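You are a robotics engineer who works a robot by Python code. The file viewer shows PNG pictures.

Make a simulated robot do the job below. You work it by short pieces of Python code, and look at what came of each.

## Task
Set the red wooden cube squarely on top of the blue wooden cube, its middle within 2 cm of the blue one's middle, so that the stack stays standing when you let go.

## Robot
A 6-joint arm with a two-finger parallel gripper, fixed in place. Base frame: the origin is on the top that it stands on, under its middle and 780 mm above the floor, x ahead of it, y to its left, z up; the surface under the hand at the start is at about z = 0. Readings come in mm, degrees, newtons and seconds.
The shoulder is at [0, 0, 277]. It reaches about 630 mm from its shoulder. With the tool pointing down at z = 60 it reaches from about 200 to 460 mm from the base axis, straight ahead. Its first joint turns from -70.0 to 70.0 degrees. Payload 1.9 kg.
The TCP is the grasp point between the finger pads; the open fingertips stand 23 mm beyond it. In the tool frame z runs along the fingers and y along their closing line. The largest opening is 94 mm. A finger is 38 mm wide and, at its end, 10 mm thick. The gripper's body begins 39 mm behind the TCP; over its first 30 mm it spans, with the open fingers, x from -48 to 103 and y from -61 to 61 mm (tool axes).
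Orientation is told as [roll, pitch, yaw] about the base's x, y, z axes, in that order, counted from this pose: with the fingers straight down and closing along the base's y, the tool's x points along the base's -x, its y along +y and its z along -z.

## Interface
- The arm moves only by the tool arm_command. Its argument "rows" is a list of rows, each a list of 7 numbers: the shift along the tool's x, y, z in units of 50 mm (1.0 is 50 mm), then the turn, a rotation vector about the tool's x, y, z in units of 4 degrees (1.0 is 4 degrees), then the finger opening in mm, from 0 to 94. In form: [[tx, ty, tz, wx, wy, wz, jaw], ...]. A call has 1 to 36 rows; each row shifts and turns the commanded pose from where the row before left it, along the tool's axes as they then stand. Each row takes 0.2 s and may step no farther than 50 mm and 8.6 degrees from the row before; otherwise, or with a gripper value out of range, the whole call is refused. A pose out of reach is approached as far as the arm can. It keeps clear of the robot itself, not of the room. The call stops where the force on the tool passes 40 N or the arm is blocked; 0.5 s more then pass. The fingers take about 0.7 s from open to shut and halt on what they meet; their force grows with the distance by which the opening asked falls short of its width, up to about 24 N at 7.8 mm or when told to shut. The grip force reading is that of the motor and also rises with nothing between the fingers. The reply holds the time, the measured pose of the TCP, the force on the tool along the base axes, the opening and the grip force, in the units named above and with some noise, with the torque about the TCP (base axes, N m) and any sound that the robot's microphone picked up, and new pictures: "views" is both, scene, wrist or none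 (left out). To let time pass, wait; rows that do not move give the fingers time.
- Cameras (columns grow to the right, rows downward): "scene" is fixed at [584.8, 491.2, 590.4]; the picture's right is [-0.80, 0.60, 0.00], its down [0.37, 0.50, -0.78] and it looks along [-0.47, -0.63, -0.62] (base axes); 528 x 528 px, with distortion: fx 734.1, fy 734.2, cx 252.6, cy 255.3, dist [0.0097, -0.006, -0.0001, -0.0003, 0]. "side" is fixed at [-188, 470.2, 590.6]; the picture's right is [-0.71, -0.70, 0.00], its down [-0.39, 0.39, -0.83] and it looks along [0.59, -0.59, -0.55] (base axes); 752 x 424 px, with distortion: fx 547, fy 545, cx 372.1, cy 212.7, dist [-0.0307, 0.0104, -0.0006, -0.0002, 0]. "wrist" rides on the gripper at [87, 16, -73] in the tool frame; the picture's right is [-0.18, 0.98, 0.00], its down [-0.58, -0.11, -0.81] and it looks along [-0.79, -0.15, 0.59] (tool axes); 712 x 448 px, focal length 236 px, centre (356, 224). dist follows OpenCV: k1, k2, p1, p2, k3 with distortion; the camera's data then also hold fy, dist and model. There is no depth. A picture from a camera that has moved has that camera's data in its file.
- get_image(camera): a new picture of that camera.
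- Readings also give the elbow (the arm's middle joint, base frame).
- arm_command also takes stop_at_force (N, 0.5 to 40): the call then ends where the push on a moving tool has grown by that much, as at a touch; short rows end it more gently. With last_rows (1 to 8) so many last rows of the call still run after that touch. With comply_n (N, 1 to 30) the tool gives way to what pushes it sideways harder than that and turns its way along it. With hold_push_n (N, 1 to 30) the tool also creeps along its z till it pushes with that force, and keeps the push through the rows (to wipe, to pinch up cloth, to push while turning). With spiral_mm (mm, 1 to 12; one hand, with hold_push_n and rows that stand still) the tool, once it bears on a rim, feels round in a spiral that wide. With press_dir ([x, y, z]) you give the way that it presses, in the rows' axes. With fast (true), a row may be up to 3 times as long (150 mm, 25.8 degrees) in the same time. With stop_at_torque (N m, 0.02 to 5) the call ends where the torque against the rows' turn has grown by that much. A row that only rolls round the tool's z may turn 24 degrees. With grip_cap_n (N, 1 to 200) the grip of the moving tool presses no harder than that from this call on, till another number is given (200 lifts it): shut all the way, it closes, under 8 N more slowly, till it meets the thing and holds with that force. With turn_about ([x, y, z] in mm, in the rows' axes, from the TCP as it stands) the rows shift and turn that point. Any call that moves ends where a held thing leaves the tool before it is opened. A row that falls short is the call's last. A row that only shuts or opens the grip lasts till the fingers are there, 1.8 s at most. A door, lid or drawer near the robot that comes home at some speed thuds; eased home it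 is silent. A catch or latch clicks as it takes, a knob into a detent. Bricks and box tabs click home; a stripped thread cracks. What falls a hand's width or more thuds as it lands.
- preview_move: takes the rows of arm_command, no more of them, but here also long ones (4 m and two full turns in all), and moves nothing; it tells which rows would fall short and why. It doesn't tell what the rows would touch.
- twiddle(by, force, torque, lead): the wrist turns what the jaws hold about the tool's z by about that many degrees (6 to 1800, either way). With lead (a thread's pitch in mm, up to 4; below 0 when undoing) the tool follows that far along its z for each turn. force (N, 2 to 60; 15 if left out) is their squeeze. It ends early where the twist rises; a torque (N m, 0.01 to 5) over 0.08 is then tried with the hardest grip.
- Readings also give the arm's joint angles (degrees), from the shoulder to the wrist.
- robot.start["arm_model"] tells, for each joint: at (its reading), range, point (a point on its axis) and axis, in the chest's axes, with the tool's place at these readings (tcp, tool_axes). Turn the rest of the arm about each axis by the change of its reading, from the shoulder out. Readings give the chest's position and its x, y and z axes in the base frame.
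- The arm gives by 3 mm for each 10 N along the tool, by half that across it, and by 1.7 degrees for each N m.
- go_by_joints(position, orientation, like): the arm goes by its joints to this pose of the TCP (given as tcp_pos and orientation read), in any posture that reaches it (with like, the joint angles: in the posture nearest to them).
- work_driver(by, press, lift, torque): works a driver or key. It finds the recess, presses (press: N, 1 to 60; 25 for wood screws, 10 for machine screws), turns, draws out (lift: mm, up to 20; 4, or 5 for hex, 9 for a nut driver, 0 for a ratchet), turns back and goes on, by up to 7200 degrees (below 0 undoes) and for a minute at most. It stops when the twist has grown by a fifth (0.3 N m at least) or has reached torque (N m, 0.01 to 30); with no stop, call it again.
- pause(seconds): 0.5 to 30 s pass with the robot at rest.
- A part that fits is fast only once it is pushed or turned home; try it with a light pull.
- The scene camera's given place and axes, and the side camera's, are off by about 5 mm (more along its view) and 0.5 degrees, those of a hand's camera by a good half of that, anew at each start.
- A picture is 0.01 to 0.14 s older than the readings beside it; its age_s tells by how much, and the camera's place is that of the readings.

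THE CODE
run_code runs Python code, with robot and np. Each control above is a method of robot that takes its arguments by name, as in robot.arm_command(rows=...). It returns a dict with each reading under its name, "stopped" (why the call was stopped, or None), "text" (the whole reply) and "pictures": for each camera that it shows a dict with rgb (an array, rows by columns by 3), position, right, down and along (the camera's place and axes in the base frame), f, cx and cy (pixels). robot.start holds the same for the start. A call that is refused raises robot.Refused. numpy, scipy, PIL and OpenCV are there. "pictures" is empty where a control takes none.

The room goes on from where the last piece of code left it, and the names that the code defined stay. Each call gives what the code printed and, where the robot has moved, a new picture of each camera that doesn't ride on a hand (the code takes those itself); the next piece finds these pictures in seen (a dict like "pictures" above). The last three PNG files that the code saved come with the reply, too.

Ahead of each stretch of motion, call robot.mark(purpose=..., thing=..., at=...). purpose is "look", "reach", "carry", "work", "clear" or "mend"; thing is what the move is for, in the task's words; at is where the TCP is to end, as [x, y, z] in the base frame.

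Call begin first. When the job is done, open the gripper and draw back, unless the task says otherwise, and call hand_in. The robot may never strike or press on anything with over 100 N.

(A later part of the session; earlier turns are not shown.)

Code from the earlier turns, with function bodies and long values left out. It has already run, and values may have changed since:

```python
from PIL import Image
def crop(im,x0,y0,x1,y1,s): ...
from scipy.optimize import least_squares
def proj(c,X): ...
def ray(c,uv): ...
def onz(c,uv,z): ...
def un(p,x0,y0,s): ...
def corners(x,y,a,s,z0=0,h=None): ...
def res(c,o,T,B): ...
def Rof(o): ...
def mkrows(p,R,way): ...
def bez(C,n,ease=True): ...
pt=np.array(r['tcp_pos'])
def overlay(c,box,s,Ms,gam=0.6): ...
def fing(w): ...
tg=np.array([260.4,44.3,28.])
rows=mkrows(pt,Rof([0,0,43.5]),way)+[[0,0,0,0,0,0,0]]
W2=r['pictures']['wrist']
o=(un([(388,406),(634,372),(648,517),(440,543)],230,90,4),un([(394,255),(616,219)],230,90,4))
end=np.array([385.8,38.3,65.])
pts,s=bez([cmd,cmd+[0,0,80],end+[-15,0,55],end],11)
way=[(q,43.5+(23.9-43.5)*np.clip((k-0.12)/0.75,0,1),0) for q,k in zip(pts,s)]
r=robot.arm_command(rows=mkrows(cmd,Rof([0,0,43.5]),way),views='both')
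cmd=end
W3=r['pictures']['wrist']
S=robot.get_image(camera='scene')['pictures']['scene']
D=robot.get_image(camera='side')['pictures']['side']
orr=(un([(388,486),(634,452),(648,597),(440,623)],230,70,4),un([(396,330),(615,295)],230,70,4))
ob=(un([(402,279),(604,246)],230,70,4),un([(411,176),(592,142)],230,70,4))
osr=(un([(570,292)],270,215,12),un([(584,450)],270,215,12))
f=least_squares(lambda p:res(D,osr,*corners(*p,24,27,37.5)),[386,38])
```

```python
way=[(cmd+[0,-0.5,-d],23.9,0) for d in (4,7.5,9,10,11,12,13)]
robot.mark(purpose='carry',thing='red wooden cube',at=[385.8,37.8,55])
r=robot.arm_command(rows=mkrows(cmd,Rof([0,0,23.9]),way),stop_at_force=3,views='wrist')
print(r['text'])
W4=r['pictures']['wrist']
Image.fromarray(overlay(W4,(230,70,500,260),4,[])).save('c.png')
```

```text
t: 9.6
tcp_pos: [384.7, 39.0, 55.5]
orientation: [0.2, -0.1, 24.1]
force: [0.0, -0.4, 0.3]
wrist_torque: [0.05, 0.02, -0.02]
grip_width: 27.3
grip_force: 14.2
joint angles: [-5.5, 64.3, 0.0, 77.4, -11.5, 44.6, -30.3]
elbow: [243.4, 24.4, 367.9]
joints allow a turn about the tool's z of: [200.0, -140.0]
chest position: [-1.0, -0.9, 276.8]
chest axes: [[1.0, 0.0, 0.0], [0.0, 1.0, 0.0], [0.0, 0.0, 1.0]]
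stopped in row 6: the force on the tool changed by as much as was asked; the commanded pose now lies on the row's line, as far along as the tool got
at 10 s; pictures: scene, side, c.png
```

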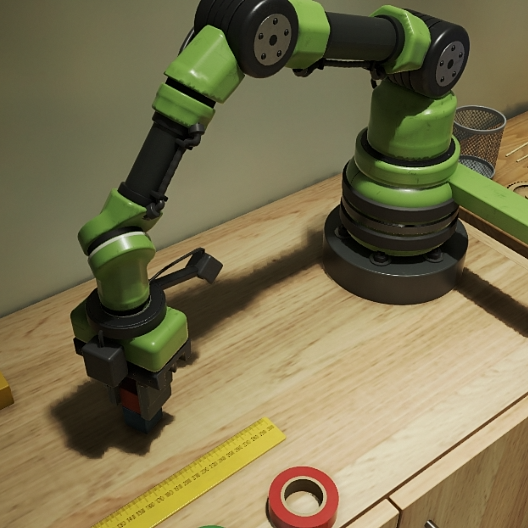

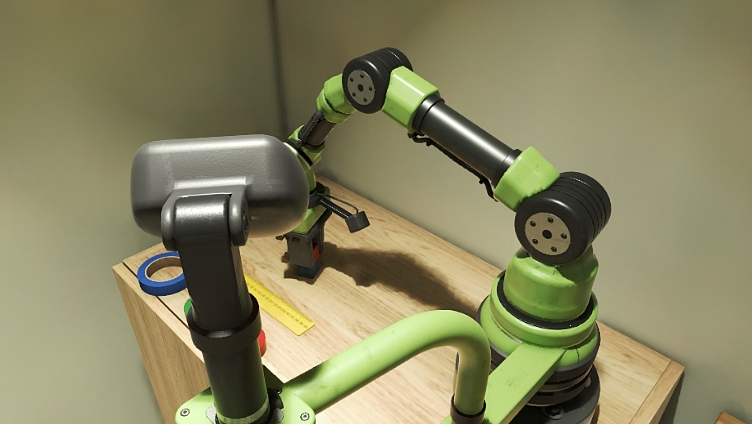

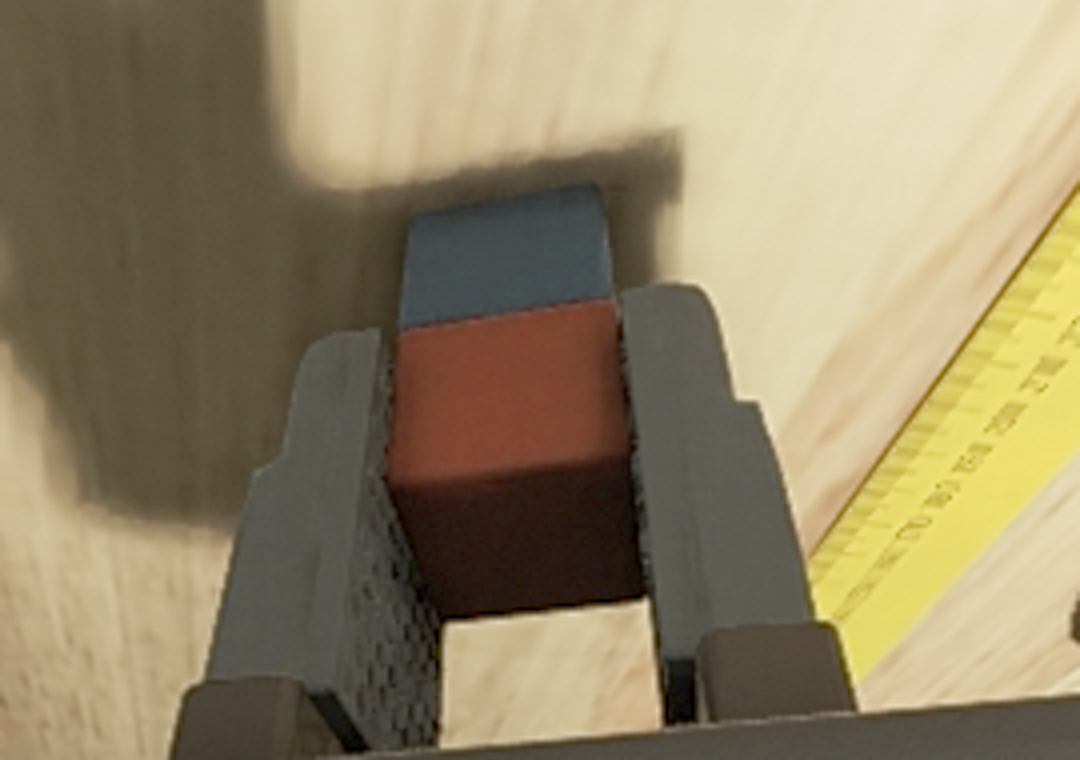

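```python
robot.mark(purpose='clear',thing='red wooden cube',at=[385.5,38.3,165])
rows=[[0,0,0,0,0,0,55]]+[[0,0,-d/50,0,0,0,j] for d,j in ((10,68),(22,81),(30,94),(30,94),(18,94))]
r=robot.arm_command(rows=rows,views='wrist')
print(r['text'])
W5=r['pictures']['wrist']
S=robot.get_image(camera='scene')['pictures']['scene'];D=robot.get_image(camera='side')['pictures']['side']
Ms=lambda x,y:[(np.vstack(corners(x,y,24,27)),(0,255,255)),(corners(x,y,24,27,27)[0],(0,255,0))]
Image.fromarray(overlay(S,(90,335,200,445),8,Ms(387.5,39.7))).save('a.png')
Image.fromarray(overlay(D,(270,215,345,290),12,Ms(386.8,38.7))).save('b.png')
Image.fromarray(W5['rgb']).save('c.png')
```

```text
t: 11.5
tcp_pos: [383.4, 37.6, 166.7]
orientation: [0.1, 0.0, 24.0]
force: [-0.1, -0.3, -0.5]
wrist_torque: [-0.01, -0.01, 0.07]
grip_width: 93.7
grip_force: 0.1
joint angles: [-5.5, 47.8, 0.0, 78.1, -17.0, 63.5, -35.8]
elbow: [205.5, 18.5, 430.6]
joints allow a turn about the tool's z of: [200.0, -130.0]
chest position: [-1.0, -0.9, 276.8]
chest axes: [[1.0, 0.0, 0.0], [0.0, 1.0, 0.0], [0.0, 0.0, 1.0]]
at 12 s; pictures: scene, side, a.png, b.png, c.png
```

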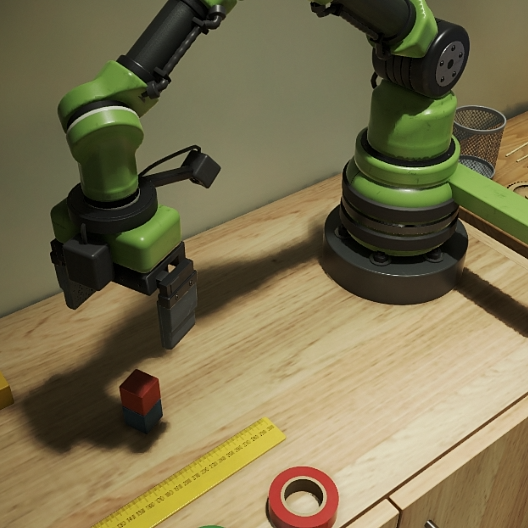

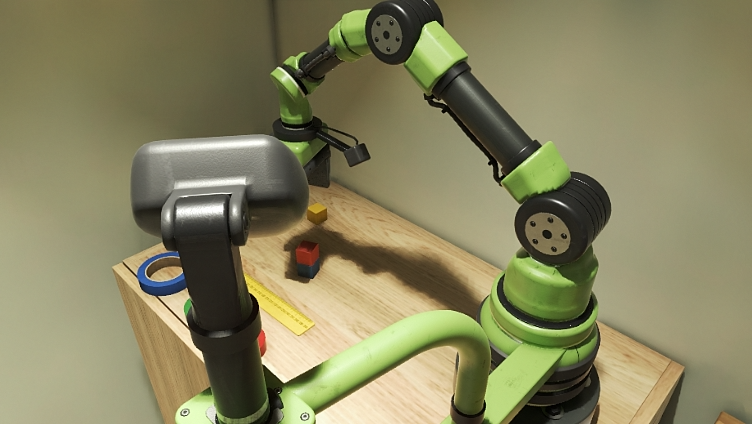

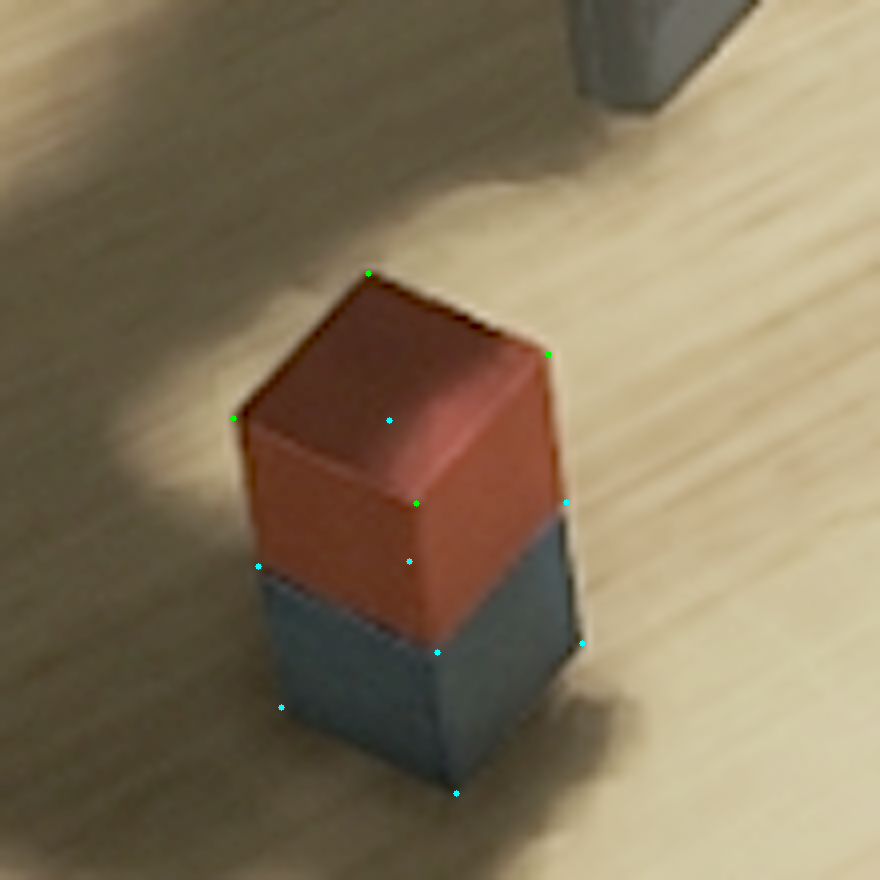

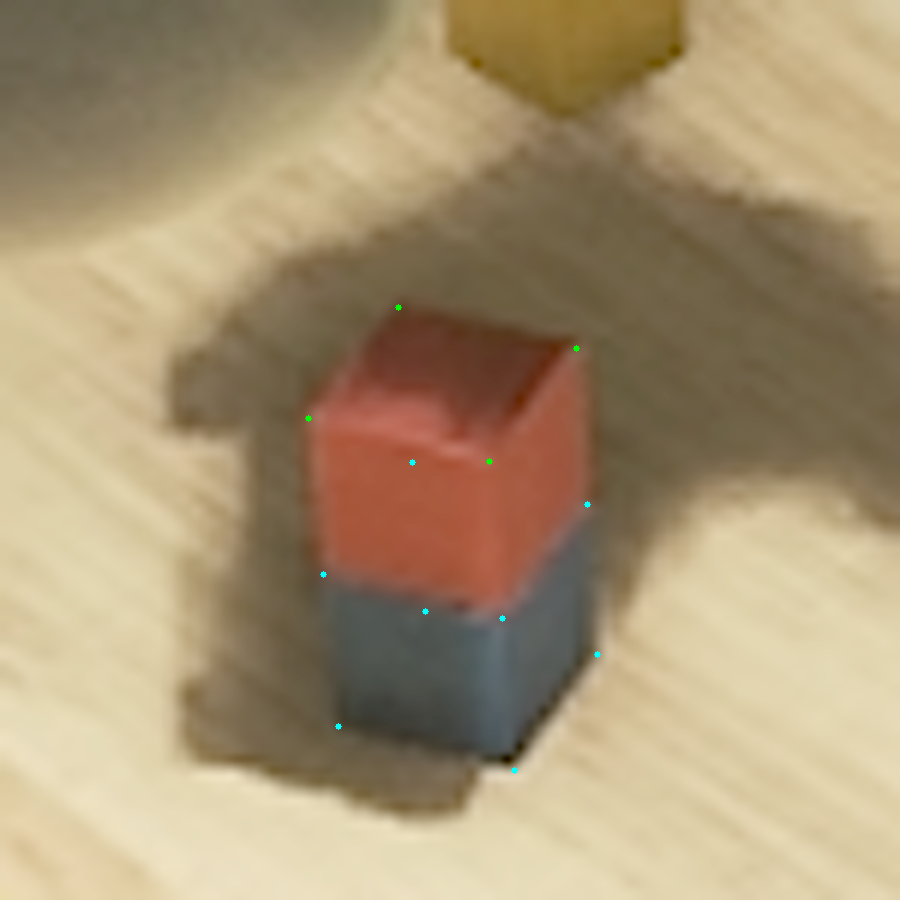

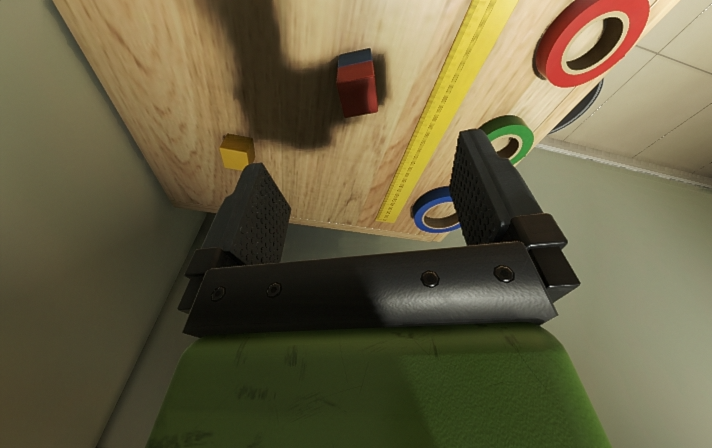

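Request:
hand_in()

```text
Handed in.
```

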